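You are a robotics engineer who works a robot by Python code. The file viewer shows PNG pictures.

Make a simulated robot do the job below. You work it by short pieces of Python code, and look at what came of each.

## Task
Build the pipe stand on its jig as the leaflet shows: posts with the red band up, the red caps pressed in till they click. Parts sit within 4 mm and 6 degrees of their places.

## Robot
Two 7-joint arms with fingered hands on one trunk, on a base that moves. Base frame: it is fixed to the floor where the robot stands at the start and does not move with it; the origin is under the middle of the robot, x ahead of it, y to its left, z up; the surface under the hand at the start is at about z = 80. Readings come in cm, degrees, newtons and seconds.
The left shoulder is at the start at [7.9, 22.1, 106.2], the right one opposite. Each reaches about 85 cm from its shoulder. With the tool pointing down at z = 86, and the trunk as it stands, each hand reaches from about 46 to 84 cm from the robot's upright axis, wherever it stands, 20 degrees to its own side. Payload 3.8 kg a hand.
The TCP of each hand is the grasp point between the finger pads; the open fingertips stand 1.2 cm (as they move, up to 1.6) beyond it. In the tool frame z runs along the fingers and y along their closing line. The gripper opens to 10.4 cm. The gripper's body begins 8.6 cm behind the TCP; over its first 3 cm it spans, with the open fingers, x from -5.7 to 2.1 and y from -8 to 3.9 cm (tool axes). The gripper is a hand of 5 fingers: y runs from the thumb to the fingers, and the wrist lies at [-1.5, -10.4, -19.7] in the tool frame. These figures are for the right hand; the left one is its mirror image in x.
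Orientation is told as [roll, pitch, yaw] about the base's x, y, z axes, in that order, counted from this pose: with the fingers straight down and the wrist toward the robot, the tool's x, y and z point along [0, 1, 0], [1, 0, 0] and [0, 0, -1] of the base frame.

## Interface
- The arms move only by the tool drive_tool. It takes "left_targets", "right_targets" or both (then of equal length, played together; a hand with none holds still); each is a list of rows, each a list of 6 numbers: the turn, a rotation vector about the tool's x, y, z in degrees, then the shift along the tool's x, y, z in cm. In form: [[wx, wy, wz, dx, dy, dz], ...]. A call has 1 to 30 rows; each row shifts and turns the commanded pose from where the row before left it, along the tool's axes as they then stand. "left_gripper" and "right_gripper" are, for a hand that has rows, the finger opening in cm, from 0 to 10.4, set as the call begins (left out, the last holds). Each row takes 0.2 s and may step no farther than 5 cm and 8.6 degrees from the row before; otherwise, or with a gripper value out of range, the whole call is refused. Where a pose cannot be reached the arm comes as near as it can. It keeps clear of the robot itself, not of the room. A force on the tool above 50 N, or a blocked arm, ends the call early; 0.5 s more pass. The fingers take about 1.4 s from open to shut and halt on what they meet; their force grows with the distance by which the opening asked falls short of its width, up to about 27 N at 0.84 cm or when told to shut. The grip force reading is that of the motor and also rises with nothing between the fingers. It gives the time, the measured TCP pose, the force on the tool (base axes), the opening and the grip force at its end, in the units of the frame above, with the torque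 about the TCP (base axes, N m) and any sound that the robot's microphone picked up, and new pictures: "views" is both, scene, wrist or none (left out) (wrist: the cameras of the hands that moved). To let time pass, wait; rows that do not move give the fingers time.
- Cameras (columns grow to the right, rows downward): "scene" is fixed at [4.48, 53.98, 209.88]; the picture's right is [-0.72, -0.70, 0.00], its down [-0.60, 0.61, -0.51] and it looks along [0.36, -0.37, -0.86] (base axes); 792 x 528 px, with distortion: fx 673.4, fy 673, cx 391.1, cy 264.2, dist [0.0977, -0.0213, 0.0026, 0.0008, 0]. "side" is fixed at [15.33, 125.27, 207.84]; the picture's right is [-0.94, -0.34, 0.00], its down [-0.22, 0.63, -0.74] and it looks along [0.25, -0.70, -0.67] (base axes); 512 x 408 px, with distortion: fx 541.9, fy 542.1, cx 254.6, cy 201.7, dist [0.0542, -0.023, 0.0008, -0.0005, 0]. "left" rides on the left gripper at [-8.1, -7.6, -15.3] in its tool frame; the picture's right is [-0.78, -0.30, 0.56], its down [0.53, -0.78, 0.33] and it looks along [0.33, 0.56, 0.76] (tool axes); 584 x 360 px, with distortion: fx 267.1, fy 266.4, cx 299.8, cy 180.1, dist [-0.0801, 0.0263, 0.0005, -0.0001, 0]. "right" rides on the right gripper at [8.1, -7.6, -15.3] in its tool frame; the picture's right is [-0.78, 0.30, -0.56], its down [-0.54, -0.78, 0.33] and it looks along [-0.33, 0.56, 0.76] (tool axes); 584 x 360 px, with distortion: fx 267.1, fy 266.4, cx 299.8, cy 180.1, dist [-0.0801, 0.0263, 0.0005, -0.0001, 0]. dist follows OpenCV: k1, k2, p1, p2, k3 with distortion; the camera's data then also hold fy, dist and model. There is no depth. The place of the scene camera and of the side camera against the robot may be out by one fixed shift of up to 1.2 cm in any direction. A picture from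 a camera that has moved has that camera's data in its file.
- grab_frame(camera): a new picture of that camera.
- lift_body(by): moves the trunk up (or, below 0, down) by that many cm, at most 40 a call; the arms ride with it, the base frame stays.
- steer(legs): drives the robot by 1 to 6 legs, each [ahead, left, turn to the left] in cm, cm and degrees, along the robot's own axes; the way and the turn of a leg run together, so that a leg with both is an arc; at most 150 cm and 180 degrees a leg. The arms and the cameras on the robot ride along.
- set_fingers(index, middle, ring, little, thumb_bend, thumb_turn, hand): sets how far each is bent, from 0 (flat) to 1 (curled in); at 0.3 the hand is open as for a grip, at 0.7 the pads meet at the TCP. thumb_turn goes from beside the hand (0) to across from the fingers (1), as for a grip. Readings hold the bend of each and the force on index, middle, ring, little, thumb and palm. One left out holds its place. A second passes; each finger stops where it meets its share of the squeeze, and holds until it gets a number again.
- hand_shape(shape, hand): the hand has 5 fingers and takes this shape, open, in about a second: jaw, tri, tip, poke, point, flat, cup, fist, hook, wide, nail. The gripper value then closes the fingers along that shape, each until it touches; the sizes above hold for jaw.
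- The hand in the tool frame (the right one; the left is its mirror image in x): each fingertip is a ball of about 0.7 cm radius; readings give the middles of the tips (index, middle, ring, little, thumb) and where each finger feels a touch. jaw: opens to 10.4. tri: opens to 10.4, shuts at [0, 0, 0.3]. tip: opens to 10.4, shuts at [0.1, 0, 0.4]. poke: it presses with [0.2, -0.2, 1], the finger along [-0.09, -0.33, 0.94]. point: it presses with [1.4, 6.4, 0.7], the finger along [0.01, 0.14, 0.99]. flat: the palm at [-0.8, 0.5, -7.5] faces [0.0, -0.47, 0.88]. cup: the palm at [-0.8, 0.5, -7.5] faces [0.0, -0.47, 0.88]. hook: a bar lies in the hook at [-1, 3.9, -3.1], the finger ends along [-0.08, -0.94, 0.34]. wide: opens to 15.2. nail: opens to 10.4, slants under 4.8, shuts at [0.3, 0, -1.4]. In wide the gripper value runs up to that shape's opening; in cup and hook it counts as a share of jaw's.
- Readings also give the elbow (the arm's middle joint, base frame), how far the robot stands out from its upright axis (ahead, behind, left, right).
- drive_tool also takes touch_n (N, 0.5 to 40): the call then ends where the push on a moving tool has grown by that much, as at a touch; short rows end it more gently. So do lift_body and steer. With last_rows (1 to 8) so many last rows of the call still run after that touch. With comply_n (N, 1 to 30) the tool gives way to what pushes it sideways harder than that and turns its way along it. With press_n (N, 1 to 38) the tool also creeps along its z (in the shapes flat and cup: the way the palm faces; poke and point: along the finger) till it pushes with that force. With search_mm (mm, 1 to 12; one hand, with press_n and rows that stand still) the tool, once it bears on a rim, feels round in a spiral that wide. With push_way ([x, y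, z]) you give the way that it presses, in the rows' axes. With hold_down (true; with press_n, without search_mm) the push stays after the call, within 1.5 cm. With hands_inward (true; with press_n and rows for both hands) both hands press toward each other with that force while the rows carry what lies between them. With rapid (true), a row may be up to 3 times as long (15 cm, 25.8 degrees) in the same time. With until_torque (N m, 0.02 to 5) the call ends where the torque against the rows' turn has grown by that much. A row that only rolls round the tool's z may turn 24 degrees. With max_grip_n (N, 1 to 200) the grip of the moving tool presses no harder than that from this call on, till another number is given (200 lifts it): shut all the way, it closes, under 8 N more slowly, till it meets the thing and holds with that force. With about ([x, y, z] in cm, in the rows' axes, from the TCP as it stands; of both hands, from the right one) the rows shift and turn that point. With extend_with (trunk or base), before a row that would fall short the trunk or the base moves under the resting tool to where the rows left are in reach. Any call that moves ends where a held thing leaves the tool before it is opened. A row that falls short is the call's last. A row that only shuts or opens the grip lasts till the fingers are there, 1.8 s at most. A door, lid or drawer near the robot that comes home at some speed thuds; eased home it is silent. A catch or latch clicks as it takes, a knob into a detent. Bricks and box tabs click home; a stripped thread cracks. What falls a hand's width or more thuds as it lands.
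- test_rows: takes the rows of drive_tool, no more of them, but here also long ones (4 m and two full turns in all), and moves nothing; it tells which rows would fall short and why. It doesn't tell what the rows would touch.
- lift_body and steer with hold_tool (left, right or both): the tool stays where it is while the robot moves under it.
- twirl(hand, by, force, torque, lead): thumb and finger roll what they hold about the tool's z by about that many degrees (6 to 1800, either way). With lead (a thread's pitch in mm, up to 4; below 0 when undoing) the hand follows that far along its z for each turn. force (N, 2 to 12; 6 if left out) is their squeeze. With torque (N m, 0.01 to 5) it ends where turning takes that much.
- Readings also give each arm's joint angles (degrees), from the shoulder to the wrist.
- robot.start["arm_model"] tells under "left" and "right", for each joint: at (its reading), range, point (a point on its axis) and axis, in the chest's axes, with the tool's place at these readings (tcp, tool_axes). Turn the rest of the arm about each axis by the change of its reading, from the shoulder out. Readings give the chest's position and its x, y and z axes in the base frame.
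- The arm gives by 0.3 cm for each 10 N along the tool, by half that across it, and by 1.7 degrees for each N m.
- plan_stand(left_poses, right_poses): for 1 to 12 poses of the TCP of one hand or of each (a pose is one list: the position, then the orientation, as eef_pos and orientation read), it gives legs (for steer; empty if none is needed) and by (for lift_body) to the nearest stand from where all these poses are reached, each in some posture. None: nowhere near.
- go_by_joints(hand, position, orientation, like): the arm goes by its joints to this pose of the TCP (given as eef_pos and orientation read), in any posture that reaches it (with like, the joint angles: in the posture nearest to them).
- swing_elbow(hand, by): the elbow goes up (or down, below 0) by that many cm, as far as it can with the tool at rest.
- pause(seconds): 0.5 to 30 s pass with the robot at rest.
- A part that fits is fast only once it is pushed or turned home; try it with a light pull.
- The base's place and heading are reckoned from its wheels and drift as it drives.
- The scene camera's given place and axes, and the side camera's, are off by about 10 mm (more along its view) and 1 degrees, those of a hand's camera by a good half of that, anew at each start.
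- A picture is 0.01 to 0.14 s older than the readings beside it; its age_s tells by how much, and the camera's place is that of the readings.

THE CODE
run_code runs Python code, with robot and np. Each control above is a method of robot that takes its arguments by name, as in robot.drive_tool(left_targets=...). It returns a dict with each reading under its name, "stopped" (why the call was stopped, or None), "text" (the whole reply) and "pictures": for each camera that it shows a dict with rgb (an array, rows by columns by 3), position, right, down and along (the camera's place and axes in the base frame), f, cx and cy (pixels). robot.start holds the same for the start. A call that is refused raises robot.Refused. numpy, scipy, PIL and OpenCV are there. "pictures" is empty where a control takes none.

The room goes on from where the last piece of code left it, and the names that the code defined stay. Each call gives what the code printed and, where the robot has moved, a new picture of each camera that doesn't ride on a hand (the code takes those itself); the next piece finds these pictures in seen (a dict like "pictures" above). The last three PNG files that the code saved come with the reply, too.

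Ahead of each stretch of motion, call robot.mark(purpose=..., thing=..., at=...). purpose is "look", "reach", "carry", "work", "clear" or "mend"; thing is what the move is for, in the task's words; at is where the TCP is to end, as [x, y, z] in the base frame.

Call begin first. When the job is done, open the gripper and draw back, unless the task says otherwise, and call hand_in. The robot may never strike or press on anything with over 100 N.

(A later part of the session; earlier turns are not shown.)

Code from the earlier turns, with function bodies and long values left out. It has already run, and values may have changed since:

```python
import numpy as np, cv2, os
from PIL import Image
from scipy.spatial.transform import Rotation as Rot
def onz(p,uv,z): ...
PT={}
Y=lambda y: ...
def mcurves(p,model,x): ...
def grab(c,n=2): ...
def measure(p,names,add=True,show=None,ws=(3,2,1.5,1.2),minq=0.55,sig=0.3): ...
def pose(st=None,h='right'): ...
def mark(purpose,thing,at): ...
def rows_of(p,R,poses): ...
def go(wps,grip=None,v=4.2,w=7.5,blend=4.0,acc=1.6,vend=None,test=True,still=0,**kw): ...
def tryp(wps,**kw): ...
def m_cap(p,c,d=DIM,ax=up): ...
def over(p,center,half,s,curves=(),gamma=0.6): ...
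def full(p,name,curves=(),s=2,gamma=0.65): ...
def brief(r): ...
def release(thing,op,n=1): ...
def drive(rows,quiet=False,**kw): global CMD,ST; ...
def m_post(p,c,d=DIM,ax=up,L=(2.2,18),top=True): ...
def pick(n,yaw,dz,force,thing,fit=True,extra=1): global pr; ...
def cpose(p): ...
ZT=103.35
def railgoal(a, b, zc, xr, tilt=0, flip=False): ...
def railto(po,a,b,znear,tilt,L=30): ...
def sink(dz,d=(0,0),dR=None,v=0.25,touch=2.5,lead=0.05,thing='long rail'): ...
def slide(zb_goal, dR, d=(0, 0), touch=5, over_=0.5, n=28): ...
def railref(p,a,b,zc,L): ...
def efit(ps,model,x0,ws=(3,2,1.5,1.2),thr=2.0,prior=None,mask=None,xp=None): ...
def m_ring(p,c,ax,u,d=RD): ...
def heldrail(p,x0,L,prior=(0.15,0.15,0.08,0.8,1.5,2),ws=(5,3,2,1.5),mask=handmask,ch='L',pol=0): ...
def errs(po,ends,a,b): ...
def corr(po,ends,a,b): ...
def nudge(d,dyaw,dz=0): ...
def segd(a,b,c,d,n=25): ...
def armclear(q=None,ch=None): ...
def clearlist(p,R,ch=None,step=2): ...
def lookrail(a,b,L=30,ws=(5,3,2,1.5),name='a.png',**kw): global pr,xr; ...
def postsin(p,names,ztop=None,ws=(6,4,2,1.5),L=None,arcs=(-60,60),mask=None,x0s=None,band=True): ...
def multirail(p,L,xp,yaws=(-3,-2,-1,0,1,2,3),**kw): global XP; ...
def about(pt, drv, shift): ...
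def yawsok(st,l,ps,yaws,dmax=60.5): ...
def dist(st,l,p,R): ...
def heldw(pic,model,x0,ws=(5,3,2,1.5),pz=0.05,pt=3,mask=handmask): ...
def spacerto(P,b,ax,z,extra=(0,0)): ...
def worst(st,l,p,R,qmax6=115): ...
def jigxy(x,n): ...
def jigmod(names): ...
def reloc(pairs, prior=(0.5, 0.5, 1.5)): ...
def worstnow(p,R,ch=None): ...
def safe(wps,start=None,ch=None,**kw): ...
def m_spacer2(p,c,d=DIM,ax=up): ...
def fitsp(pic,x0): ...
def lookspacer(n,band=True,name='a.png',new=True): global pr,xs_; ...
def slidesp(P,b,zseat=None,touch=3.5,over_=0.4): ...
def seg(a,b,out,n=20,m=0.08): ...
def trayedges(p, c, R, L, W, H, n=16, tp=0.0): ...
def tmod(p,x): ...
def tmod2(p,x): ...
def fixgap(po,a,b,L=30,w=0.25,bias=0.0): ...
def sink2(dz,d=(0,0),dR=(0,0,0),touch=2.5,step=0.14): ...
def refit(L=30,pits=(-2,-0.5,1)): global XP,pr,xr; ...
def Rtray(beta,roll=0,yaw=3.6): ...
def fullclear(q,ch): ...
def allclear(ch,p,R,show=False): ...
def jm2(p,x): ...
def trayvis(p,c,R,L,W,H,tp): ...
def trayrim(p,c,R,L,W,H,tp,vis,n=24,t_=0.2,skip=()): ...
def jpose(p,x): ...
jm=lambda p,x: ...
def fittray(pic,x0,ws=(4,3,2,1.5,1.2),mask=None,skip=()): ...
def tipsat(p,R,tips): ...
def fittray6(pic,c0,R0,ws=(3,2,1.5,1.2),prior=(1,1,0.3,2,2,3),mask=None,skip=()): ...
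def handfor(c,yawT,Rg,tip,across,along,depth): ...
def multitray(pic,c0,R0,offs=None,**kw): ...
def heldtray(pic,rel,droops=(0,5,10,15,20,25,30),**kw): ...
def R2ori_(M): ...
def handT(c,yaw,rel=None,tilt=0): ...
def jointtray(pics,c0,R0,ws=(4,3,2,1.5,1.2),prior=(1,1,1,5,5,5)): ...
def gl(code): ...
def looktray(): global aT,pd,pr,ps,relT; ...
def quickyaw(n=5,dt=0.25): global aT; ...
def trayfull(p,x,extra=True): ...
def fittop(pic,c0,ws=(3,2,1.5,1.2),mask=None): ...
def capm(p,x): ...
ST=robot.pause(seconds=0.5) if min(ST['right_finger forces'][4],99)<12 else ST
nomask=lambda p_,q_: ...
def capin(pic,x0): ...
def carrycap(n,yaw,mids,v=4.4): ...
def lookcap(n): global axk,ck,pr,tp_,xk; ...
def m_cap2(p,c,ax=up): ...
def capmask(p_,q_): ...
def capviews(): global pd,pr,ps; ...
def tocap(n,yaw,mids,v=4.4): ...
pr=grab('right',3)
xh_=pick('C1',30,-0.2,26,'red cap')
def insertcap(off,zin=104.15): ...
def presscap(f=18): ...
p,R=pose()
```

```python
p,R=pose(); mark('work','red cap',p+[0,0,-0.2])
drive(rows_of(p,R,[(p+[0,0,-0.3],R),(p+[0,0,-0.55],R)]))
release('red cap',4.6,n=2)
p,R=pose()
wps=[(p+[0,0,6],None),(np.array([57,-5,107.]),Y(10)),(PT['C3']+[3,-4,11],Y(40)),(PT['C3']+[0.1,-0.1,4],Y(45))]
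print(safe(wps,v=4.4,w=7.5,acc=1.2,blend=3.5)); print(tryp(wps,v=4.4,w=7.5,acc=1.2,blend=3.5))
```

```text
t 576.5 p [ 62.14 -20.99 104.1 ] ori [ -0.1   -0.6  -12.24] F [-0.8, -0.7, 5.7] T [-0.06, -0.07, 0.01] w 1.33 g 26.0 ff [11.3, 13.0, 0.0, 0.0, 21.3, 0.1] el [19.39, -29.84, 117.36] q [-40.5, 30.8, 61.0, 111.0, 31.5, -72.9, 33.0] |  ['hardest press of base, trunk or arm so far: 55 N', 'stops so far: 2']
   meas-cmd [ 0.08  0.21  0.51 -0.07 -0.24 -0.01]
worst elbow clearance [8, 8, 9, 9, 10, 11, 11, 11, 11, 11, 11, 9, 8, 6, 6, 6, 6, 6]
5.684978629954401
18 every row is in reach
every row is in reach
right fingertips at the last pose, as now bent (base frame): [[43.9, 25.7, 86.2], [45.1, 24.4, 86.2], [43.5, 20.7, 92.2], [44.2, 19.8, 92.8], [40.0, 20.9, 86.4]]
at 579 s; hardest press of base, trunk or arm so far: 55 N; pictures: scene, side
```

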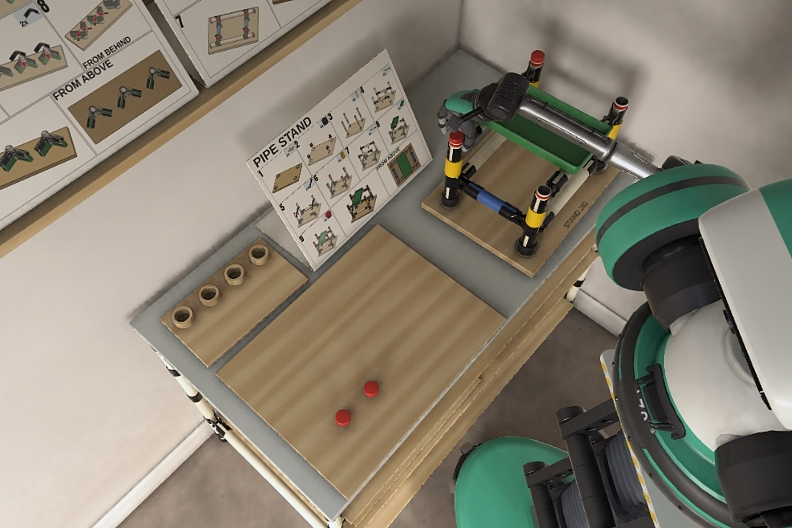

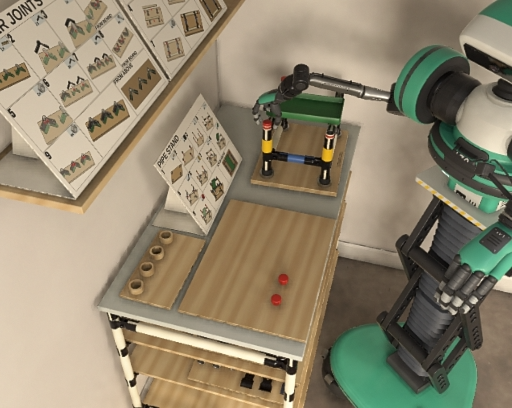

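```python
mark('reach','red cap',PT['C3']+[0,0,-0.2])
go(wps,v=4.4,w=7.5,acc=1.2,blend=3.5)
pr=grab('right',3); ps=grab('scene',4); pd=grab('side',4)
mC=measure(pr,['C3'],add=False,minq=0.35,ws=(6,4,3,2,1.5))
i1=over(pr,mC['C3']-[0,0,0.8],30,9.6,mcurves(pr,lambda q,x:m_cap(q,x),mC['C3']),0.6)
T_=np.r_[PT['SFL'][:2],103.5]
i2=over(ps,T_,18,16,[],0.6); i3=over(pd,T_,12,24,[],0.6)
Image.fromarray(np.hstack([i1[:570,:570],i2[:570,:570],i3[:570,:570]])).save('b.png')
for pic in (ps,):
    for n in ('SFL','SFR'):
        mod=lambda q,x:m_post(q,x)[2:]
        x=efit(pic,mod,np.r_[PT[n][:2],ZT],ws=(1.5,1.2),prior=[0.1,0.1,1]); print(n,x,efit.q)
```

```text
t 582.5 p [41.14 24.2  86.7 ] ori [ 0.4   0.3  45.36] F [-0.2, 0.0, 0.6] T [0.02, 0.01, 0.01] w 4.62 g 0.1 ff [0.0, 0.1, 0.0, 0.0, 0.1, 0.0] el [25.89, -16.72, 110.04] q [-6.5, 29.7, -19.0, 105.8, 4.0, -57.9, 38.2] |  ['hardest press of base, trunk or arm so far: 55 N', 'stops so far: 2']
   meas-cmd [-0.    0.11  0.11  0.01  0.25  0.35]
  right C3 [41.63 24.28] d [0.31 0.03] (47, 48, 0.09) 
SFL [ 62.12 -20.72 103.46] (17, 28, 0.14)
SFR [ 65.37 -50.66 103.25] (14, 28, 0.02)
at 583 s; hardest press of base, trunk or arm so far: 55 N; pictures: scene, side, b.png
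```

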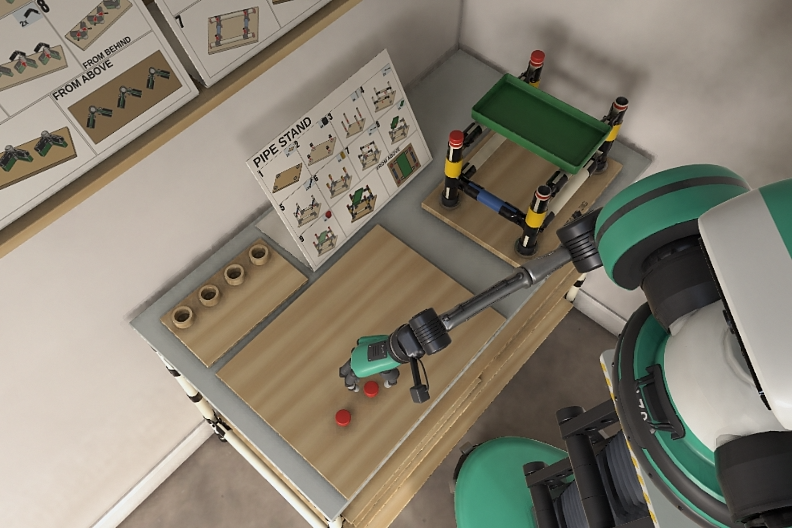

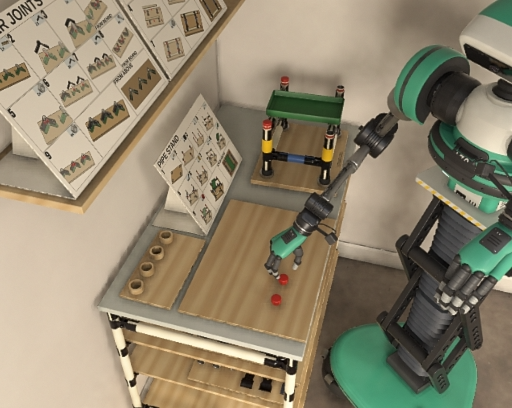

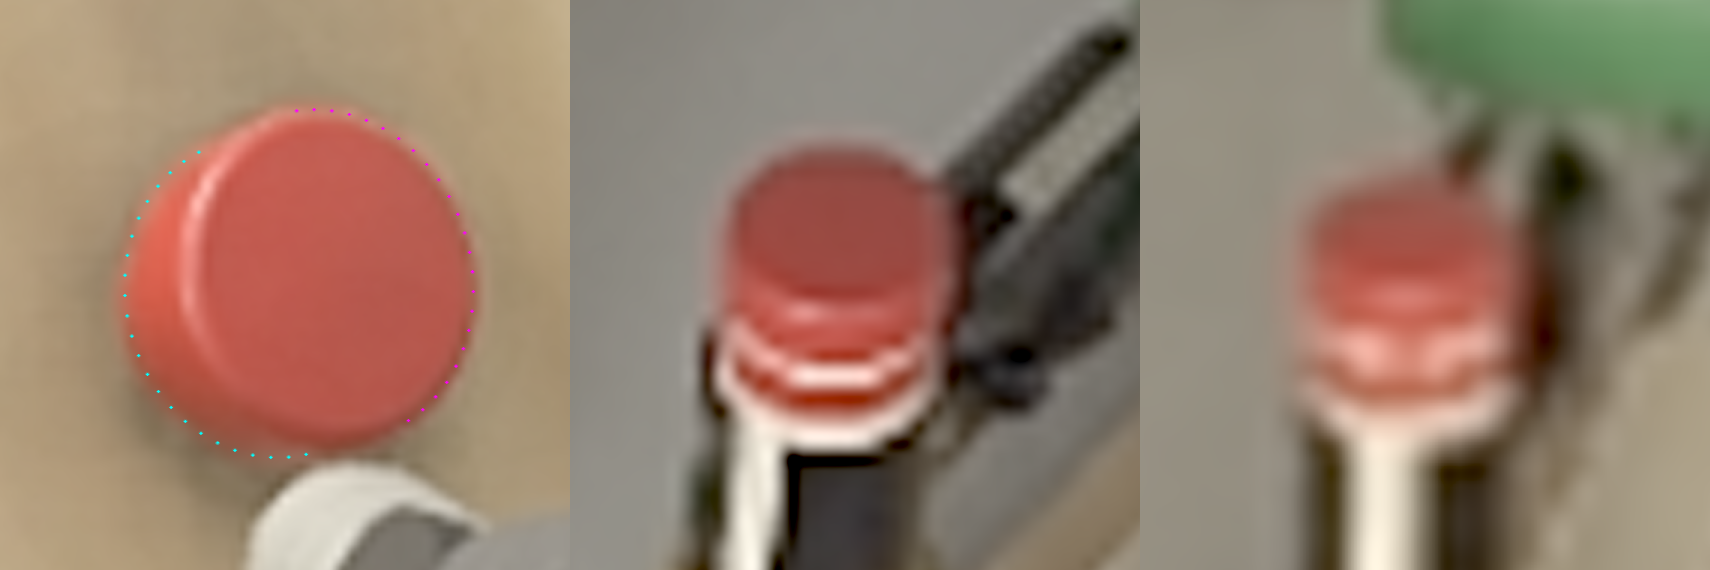

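```python
xh_=pick('C3',45,-0.2,26,'red cap'); print(xh_)
xk=np.r_[0.15,0.05,xh_[2],0,0]
mids=[(np.array([49,12,96.]),Y(30)),(np.array([54,-6,106.]),Y(8)),(np.array([53,-24,110.]),Y(-10)),(np.array([45.5,-48,109.3]),Y(-26))]
p,R=pose(); wps=[(p+[0,0,5],None)]+mids+[(np.r_[PT['SNR'][:2],107.6],Y(-30))]
print(safe(wps,v=4.4,w=7.5,acc=1.2,blend=3.5)); print(tryp(wps,v=4.4,w=7.5,acc=1.2,blend=3.5))
```

```text
right C3 [41.63 24.28] d [0.31 0.03] (48, 48, 0.09) 
t 583.8 p [41.57 24.25 82.65] ori [-0.   -0.2  44.76] F [-0.6, 0.0, 0.5] T [0.0, 0.0, 0.01] w 4.62 g 0.1 ff [0.0, 0.1, 0.0, 0.1, 0.0, 0.1] el [25.17, -15.34, 109.53] q [-5.7, 27.1, -20.3, 97.8, 0.5, -51.4, 39.0] |  ['hardest press of base, trunk or arm so far: 55 N', 'stops so far: 2']
   meas-cmd [-0.09  0.09  0.18  0.15  0.11  0.12]
t 585.1 p [41.55 24.29 82.67] ori [-0.   -0.2  44.76] F [-0.2, -0.2, 0.0] T [-0.02, -0.04, 0.01] w 2.1 g 18.4 ff [1.4, 0.6, 0.1, 0.1, 1.9, 0.1] el [25.43, -15.32, 109.33] q [-5.7, 27.1, -20.3, 97.8, 0.5, -51.4, 39.1] |  ['hardest press of base, trunk or arm so far: 55 N', 'stops so far: 2']
   meas-cmd [-0.1   0.13  0.2   0.15  0.11  0.12]
[[0.89, 1.49, 0.51], [-0.94, 1.8, 0.37], [-2.55, -0.61, -5.62], [-3.61, -0.77, -6.27], [-0.03, -2.47, 0.5]]
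[-0.07  0.05 -0.11]
worst elbow clearance [6, 6, 6, 6, 7, 8, 10, 11, 12, 13, 13, 13, 13, 13, 12, 11, 11, 10, 9, 8, 6, 6, 6, 6]
5.622177163167397
24 every row is in reach
every row is in reach
right fingertips at the last pose, as now bent (base frame): [[44.6, -54.4, 107.1], [43.9, -56.1, 107.2], [40.9, -56.1, 113.2], [40.2, -56.9, 113.8], [40.8, -53.1, 107.2]]
at 585 s; hardest press of base, trunk or arm so far: 55 N; pictures: scene, side
```

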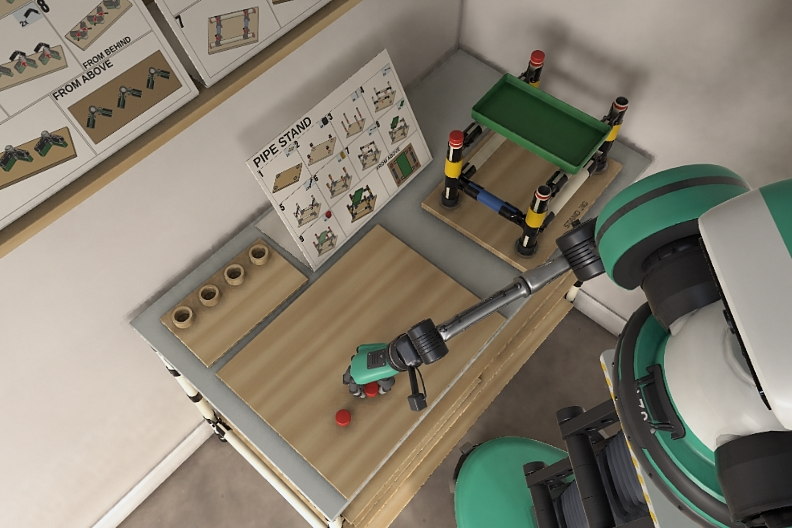

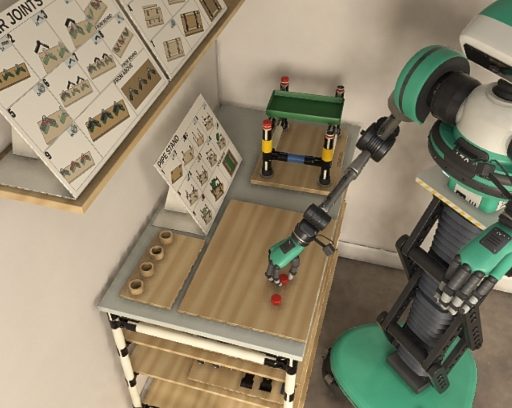

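```python
ST=robot.pause(seconds=0.5); brief(ST); print(ST.get('right_touch'),ST['right_fingertips'])
pr=grab('right',3); xk,ck,axk,cv_=capin(pr,xk)
Image.fromarray(over(pr,ck,40,9,cv_,0.6)).save('b.png')
```

```text
t 585.6 p [41.56 24.27 82.65] ori [-0.   -0.2  44.76] F [-0.4, 0.8, 0.4] T [0.01, -0.02, 0.0] w 2.0 g 18.9 ff [8.0, 10.3, 0.0, 0.0, 18.1, 0.1] el [25.35, -15.6, 109.27] q [-5.7, 27.1, -20.3, 97.8, 0.5, -51.4, 39.1] |  ['hardest press of base, trunk or arm so far: 55 N', 'stops so far: 2']
[[0.6, 1.19, 0.39], [-0.77, 1.31, 0.38], None, None, [-0.01, -1.51, 0.31]] [[0.96, 1.45, 0.39], [-0.95, 1.86, 0.4], [-2.48, -0.72, -5.95], [-3.46, -0.79, -6.57], [-0.05, -2.07, 0.28]]
 cap [-0.31  0.14 -0.12  0.59  0.82] [41.85 24.15 82.62] (31, 48, 0.1)
at 586 s; hardest press of base, trunk or arm so far: 55 N; pictures: scene, side, b.png
```

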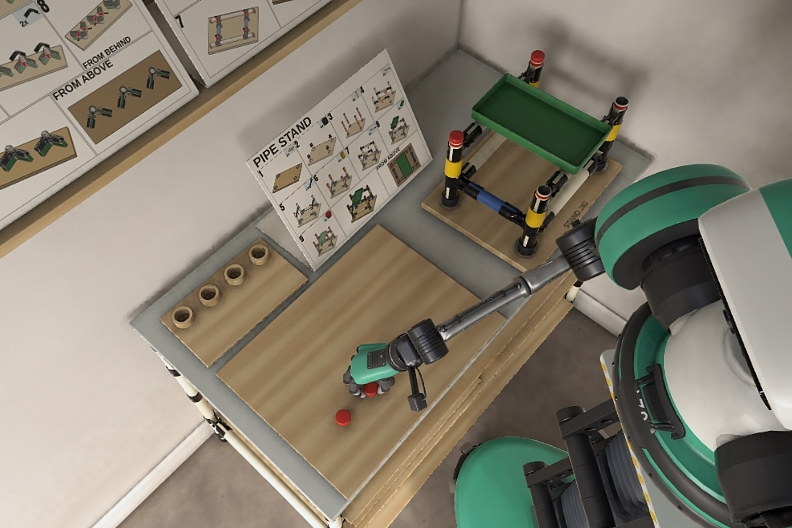

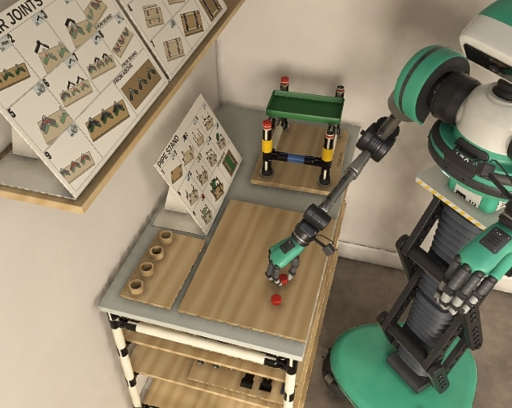

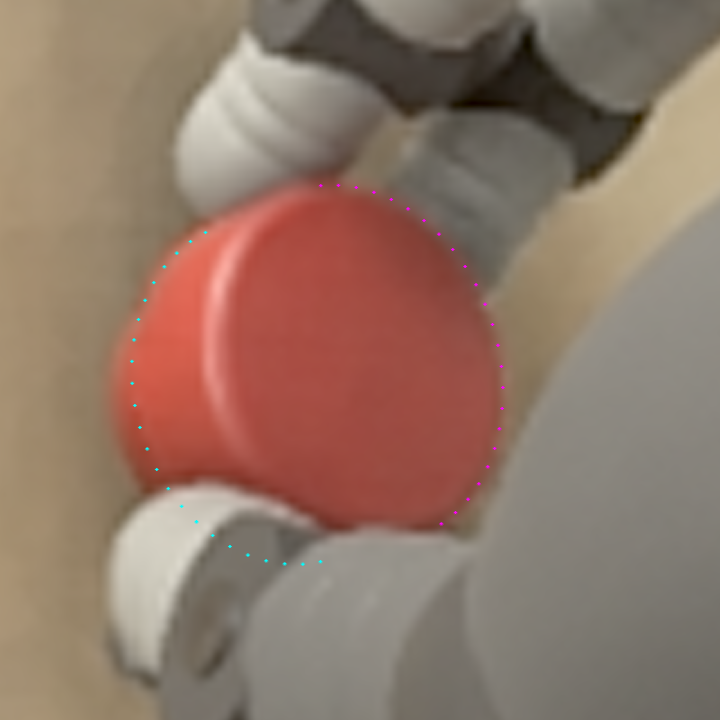

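```python
carrycap('SNR',-30,mids)
print(ST.get('right_touch'),ST['right_fingertips'])
lookcap('SNR')
```

```text
worst elbow clearance [6, 6, 6, 6, 7, 8, 10, 11, 12, 13, 13, 13, 13, 13, 12, 11, 11, 10, 9, 8, 6, 6, 6, 6]
t 590.9 p [ 44.66 -52.7  107.85] ori [ -0.2    0.1  -29.94] F [-0.5, 0.6, 0.3] T [0.01, 0.03, 0.0] w 1.79 g 18.2 ff [8.3, 13.4, 0.0, 0.1, 20.5, 0.0] el [9.62, -29.51, 117.2] q [-46.0, 12.4, 104.0, 95.2, 48.5, -75.4, -4.4] |  ['hardest press of base, trunk or arm so far: 55 N', 'stops so far: 2']
   meas-cmd [0.22 0.08 0.18 0.03 0.3  0.18]
[[0.72, 1.1, 0.4], [-0.7, 1.24, 0.5], None, None, [-0.05, -1.61, 0.26]] [[0.87, 1.4, 0.38], [-0.8, 1.69, 0.33], [-2.54, -0.37, -6.61], [-3.7, -0.49, -7.07], [0.07, -2.05, 0.28]]
 cap [-0.32  0.03 -0.13 -0.8   1.  ] [ 44.49 -52.91 107.81] (30, 48, 0.1)
 post [ 44.56 -53.11 103.35] [ 0.05 -0.03] (31, 60, 0.25)
 stem [ 44.53 -52.9  105.71] err [ 0.03 -0.21] axis [-1.06 -0.38]
at 591 s; hardest press of base, trunk or arm so far: 55 N; pictures: scene, side, b.png
```

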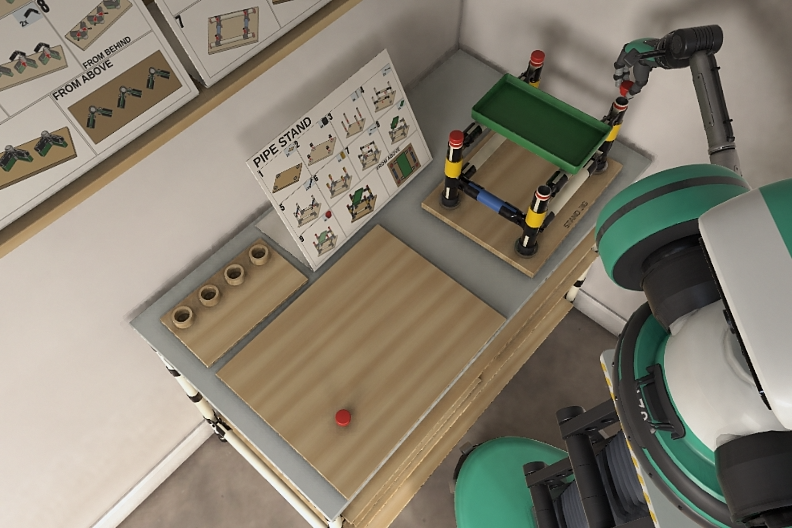

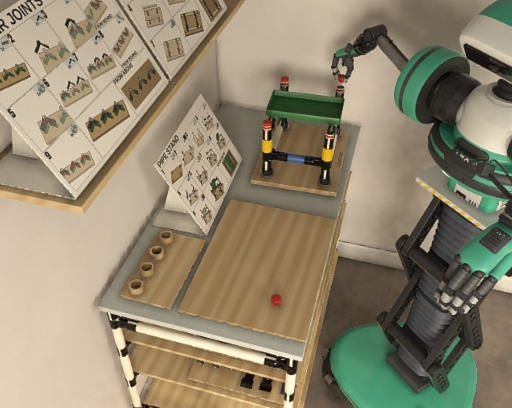

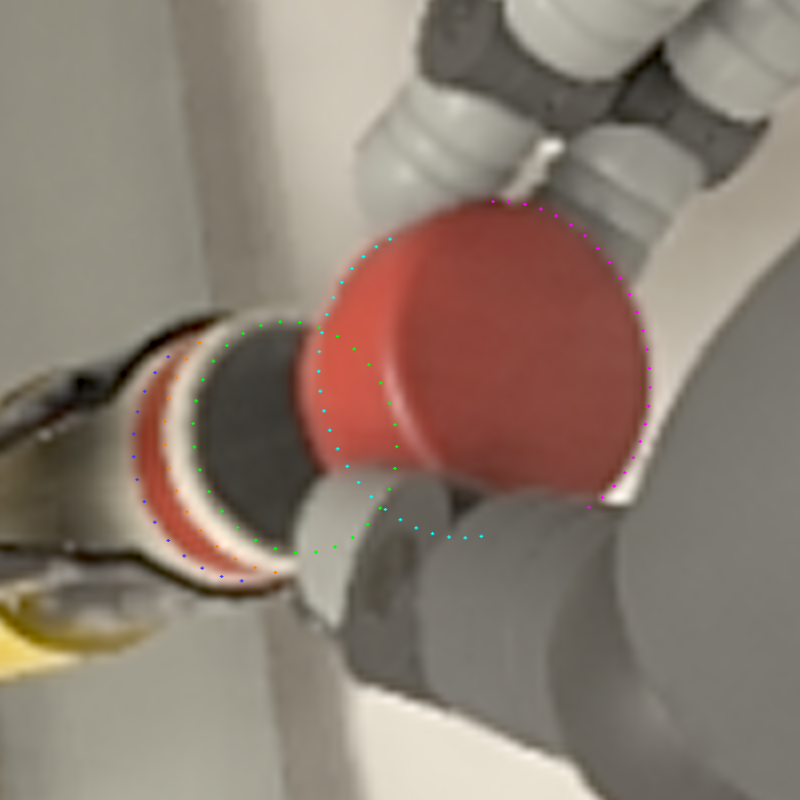

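```python
def insertcap(off,zin=104.15,tilt=0):
    tc_,Rc_=cpose(pr); p,R=pose()
    Q=R@Rot.from_rotvec(np.array([-0.68,-0.73,0])*tilt,degrees=True).as_matrix()
    o_=np.array([off[0],off[1],1.5])
    stem=tc_+Rc_@o_+(Q-R)@o_; err=np.r_[tp_[:2]-stem[:2],0]; print('err',err)
    mark('work','red cap',np.r_[(p+err)[:2],103.9])
    zs=[p[2]-0.7,105.9,105.45]+list(np.linspace(105.1,zin,4))
    Qh=R@Rot.from_rotvec(np.array([-0.68,-0.73,0])*tilt*0.5,degrees=True).as_matrix()
    poses=[(np.r_[(p+err*(0.65 if i==0 else 1))[:2],z_],Qh if i==0 else Q) for i,z_ in enumerate(zs)]
    drive(rows_of(p,R,poses),touch_n=4)
    return not ST['stopped']
if insertcap((-0.15,-0.12),104.25,tilt=4): presscap()
print(ST.get('right_touch')); capviews()
```

```text
err [ 0.1  -0.31  0.  ]
t 593.2 p [ 44.56 -52.94 104.3 ] ori [ -3.1   -3.   -29.94] F [-0.1, 0.3, 1.7] T [-0.03, -0.02, 0.01] w 1.91 g 18.6 ff [7.6, 12.9, 0.0, 0.0, 18.3, 0.1] el [8.89, -27.74, 115.41] q [-42.8, 8.9, 100.5, 95.6, 44.0, -67.8, -6.2] |  ['hardest press of base, trunk or arm so far: 55 N', 'stops so far: 2']
   meas-cmd [ 0.    0.16  0.23 -0.15 -0.04  0.1 ]
t 594.9 p [ 44.5  -52.92 103.82] ori [ -3.2   -3.2  -29.84] F [0.1, 0.4, 15.7] T [0.06, 0.04, -0.13] w 1.76 g 25.7 ff [13.5, 23.2, 0.1, 0.1, 26.6, 0.0] el [8.78, -27.77, 115.29] q [-42.5, 8.8, 100.1, 95.0, 43.7, -66.8, -6.5] |  ['heard: snap', 'hardest press of base, trunk or arm so far: 55 N', 'stops so far: 2']
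   meas-cmd [-0.06  0.18  0.95 -0.34 -0.16  0.2 ]
[[0.82, 1.0, 0.35], [-0.39, 1.29, 0.36], None, None, [-0.02, -1.56, 0.25]]
at 595 s; hardest press of base, trunk or arm so far: 55 N; pictures: scene, side, b.png
```

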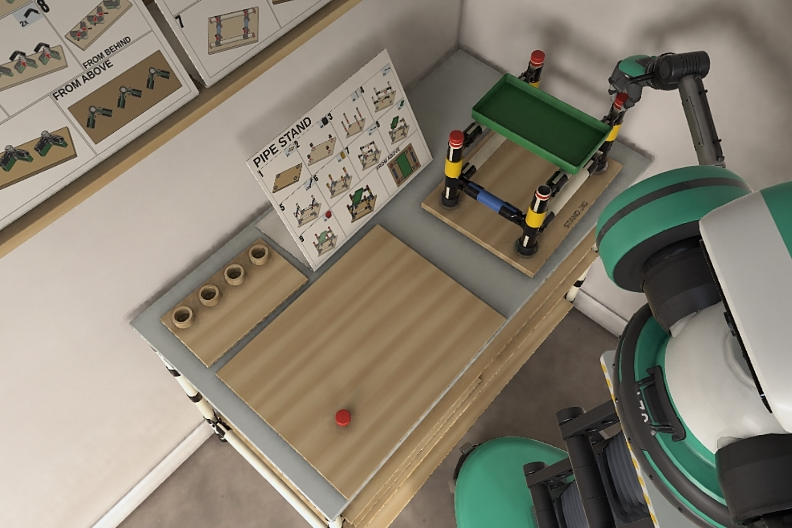

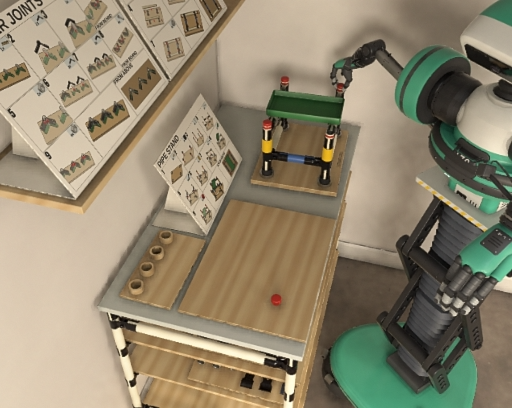

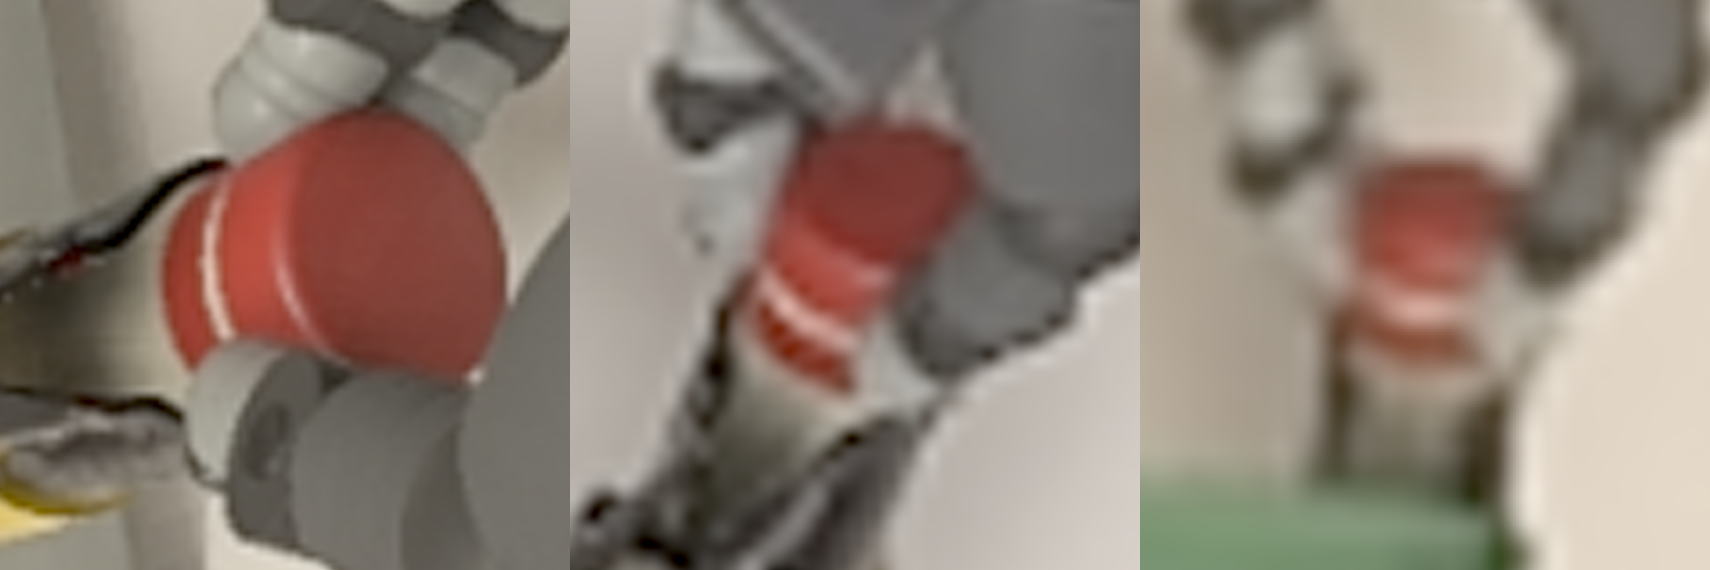

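```python
p,R=pose(); mark('work','red cap',p+[0,0,0.3])
drive(rows_of(p,R,[(p+[0,0,0.7],R),(p+[0,0,1.0],R),(p+[0,0,1.2],R)])+[[0]*6]*2); print(ST.get('right_mean force'))
capviews()
```

```text
t 596.4 p [ 44.75 -52.91 104.05] ori [ -3.    -2.7  -29.84] F [0.6, 0.6, -2.3] T [0.06, 0.05, 0.0] w 1.77 g 18.2 ff [8.5, 15.4, 0.0, 0.1, 16.8, 0.1] el [9.08, -27.88, 115.58] q [-42.8, 9.0, 100.3, 95.4, 44.0, -67.8, -6.2] |  ['hardest press of base, trunk or arm so far: 55 N', 'stops so far: 2']
   meas-cmd [ 0.19  0.19 -0.02  0.09  0.16  0.21]
[0.17, 0.35, -1.82]
at 596 s; hardest press of base, trunk or arm so far: 55 N; pictures: scene, side, b.png
```

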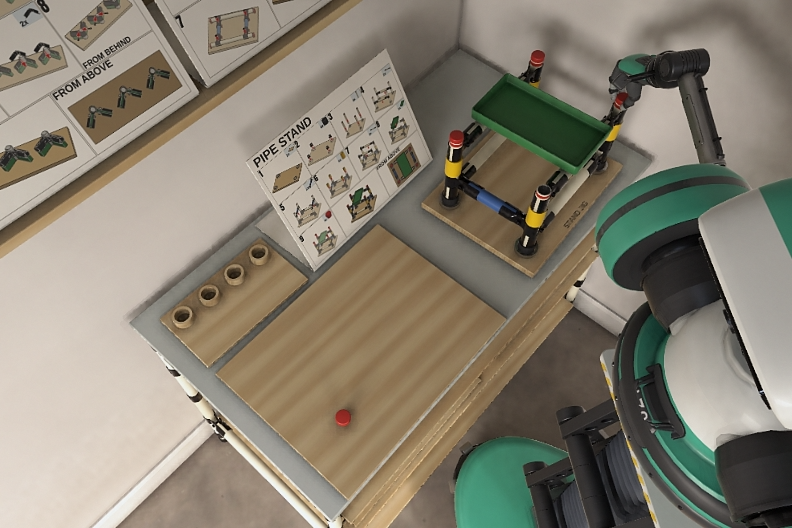

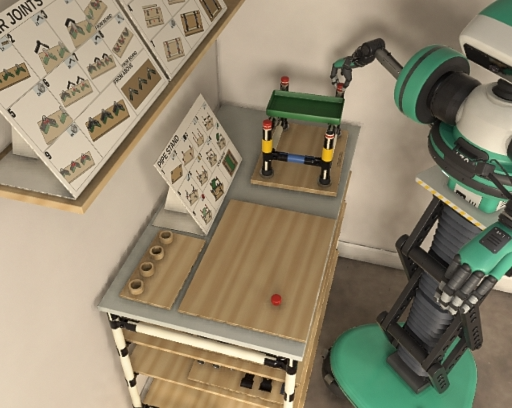

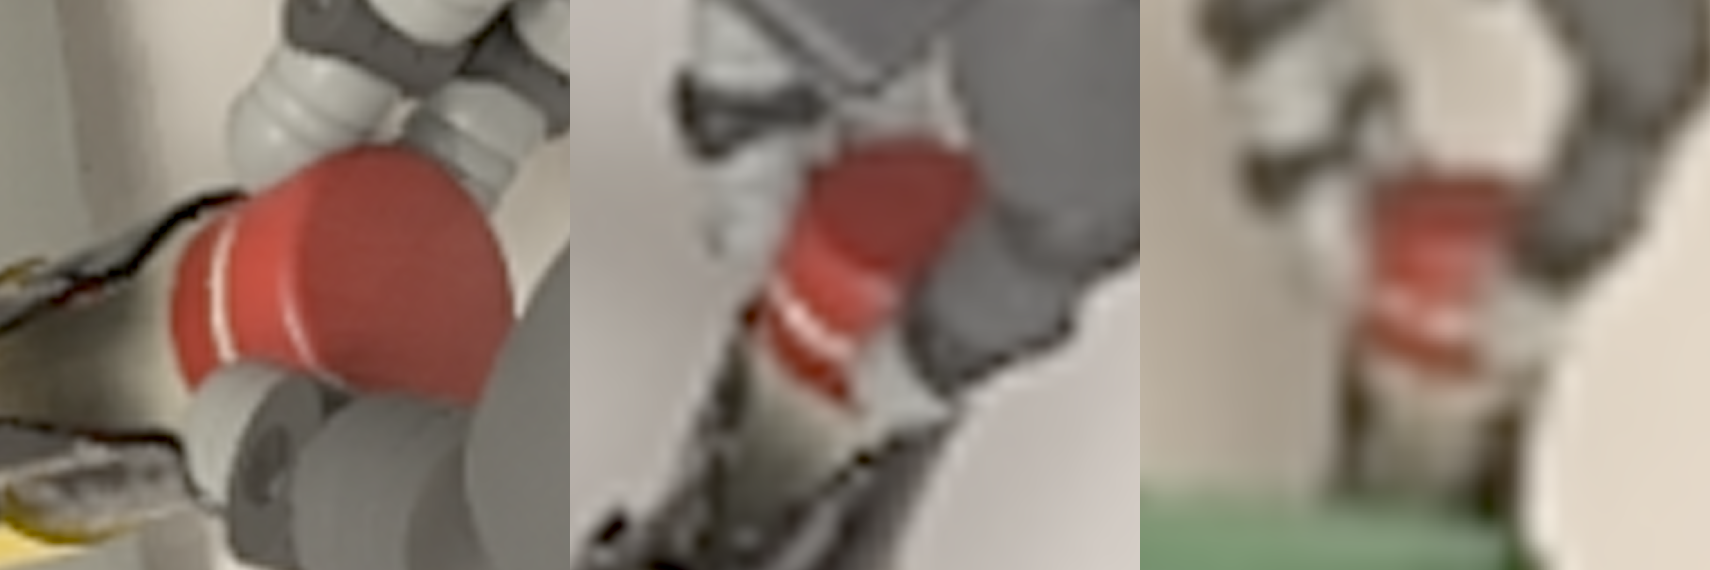

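```python
p,R=pose(); mark('work','red cap',p+[0,0,-0.2])
drive(rows_of(p,R,[(p+[0,0,-0.3],R),(p+[0,0,-0.5],R)]))
release('red cap',4.6,n=2); brief(ST)
p,R=pose()
wps=[(p+[0,0,6.2],None),(np.array([53,-24,110.]),Y(-10)),(np.array([54,-4,105.]),Y(10)),(PT['C2']+[3,-5,11],Y(42)),(PT['C2']+[0.2,-0.2,4],Y(48))]
print(safe(wps,v=4.6,w=7.5,acc=1.2,blend=3.5)); print(tryp(wps,v=4.6,w=7.5,acc=1.2,blend=3.5))
```

```text
t 597.3 p [ 44.68 -52.9  104.09] ori [ -3.    -3.   -29.74] F [-3.0, 7.6, 18.7] T [0.16, -0.05, -0.01] w 1.91 g 26.4 ff [5.1, 14.5, 0.0, 0.0, 18.1, 0.1] el [9.08, -27.88, 115.58] q [-42.7, 9.0, 100.3, 95.3, 44.0, -67.5, -6.3] |  ['heard: pop', 'hardest press of base, trunk or arm so far: 55 N', 'stops so far: 2']
   meas-cmd [ 0.12  0.2   0.52 -0.06 -0.09  0.31]
t 603.7 p [ 44.7  -53.05 104.11] ori [ -3.1   -3.   -29.84] F [-0.3, 0.1, 0.1] T [-0.01, 0.02, -0.01] w 2.68 g 0.1 ff [0.0, 0.0, 0.0, 0.0, 0.0, 0.1] el [9.08, -27.88, 115.58] q [-42.7, 8.9, 100.3, 95.3, 44.0, -67.4, -6.5] |  ['heard: thud, thud', 'hardest press of base, trunk or arm so far: 55 N', 'stops so far: 2']
worst elbow clearance [6, 6, 6, 6, 7, 9, 10, 11, 11, 12, 13, 13, 13, 13, 12, 12, 10, 8, 7, 6, 6, 7, 8, 9, 9]
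5.6076253331149175
25 every row is in reach
every row is in reach
right fingertips at the last pose, as now bent (base frame): [[42.3, 31.0, 87.2], [45.7, 32.4, 86.2], [44.3, 28.7, 92.2], [45.0, 27.8, 92.8], [43.5, 31.4, 87.4]]
at 605 s; hardest press of base, trunk or arm so far: 55 N; pictures: scene, side
```

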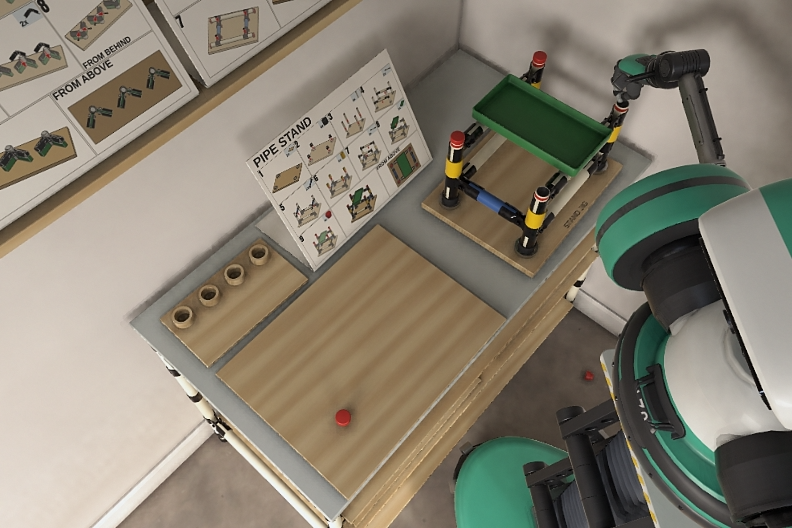

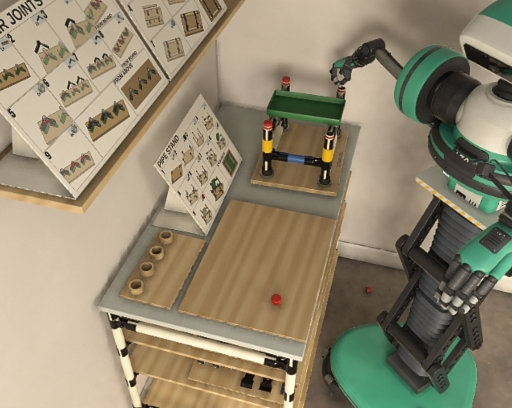

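```python
print(ST['text'])
pr=grab('right',3); ps=grab('scene',4); pd=grab('side',4)
full(pr,'a.png')
Image.fromarray(over(ps,(545,140),(115,110),5,[],0.7)).save('b.png')
i2=over(ps,(588,376),20,14,[],0.5); i3=over(pd,(368,290),14,20,[],0.5)
Image.fromarray(np.hstack([i2[:550,:550],i3[:550,:550]])).save('c.png')
print(onz(ps,np.array([588,376.]),1.4),onz(pd,np.array([368,290.]),1.4))
```

```text
t: 603.7
left_eef_pos: [3.05, 53.07, 129.99]
left_orientation: [-0.1, 0.2, 50.6]
left_wrist_force: [0.7, -0.2, -0.7]
left_mean force: [-0.04, 0.04, -0.01]
left_ft_torque: [-0.01, -0.02, 0.03]
left_width: 10.38
left_grasp_force: 0.1
left_shape: jaw
left_bend: [0.3, 0.3, 0.3, 0.3, 0.3, 0.97]
left_finger forces: [0.0, 0.0, 0.0, 0.1, 0.0, 0.0]
left_fingertips: [[-0.55, 5.8, 0.28], [1.1, 5.85, 0.37], [2.8, 5.95, -0.03], [4.3, 5.65, -1.9], [0.01, -5.94, 0.17]]
left_joint angles: [49.6, 60.9, -16.1, 128.5, 66.3, -105.9, 42.5]
left_elbow: [-29.86, 46.3, 128.61]
right_eef_pos: [43.1, -54.36, 104.11]
right_orientation: [-3.1, -3.0, -31.9]
right_wrist_force: [-0.3, 0.1, 0.1]
right_mean force: [0.22, -0.29, 0.29]
right_ft_torque: [-0.01, 0.02, -0.01]
right_width: 2.68
right_grasp_force: 0.1
right_shape: tri
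right_bend: [0.76, 0.52, 0.95, 0.96, 0.83, 1.0]
right_finger forces: [0.0, 0.0, 0.0, 0.0, 0.0, 0.1]
right_fingertips: [[0.48, -0.4, -0.59], [-0.93, 2.95, 0.45], [-2.44, -0.69, -5.64], [-3.61, -0.79, -6.21], [-0.02, 0.71, -0.76]]
right_joint angles: [-42.7, 8.9, 100.3, 95.3, 44.0, -67.4, -6.5]
right_elbow: [9.08, -27.88, 115.58]
right joints allow a turn about the tool's z of: [170.0, -100.0]
trunk travel left (down, up): [-42.9, 2.8]
robot x, y, heading: [-2.34, 5.38, 50.7]
stands out: [47.8, 38.0, 55.2, 79.3]
chest position: [-4.15, 3.14, 135.79]
chest axes: [[0.6333, 0.7739, -0.0027], [-0.7739, 0.6333, 0.0], [0.0017, 0.0021, 1.0]]
heard: thud, thud
hardest press of base, trunk or arm so far: 55 N
stops so far: 2
[ 18.44 -48.19   1.4 ] [ 18.25 -48.02   1.4 ]
at 612 s; hardest press of base, trunk or arm so far: 55 N; pictures: a.png, b.png, c.png
```

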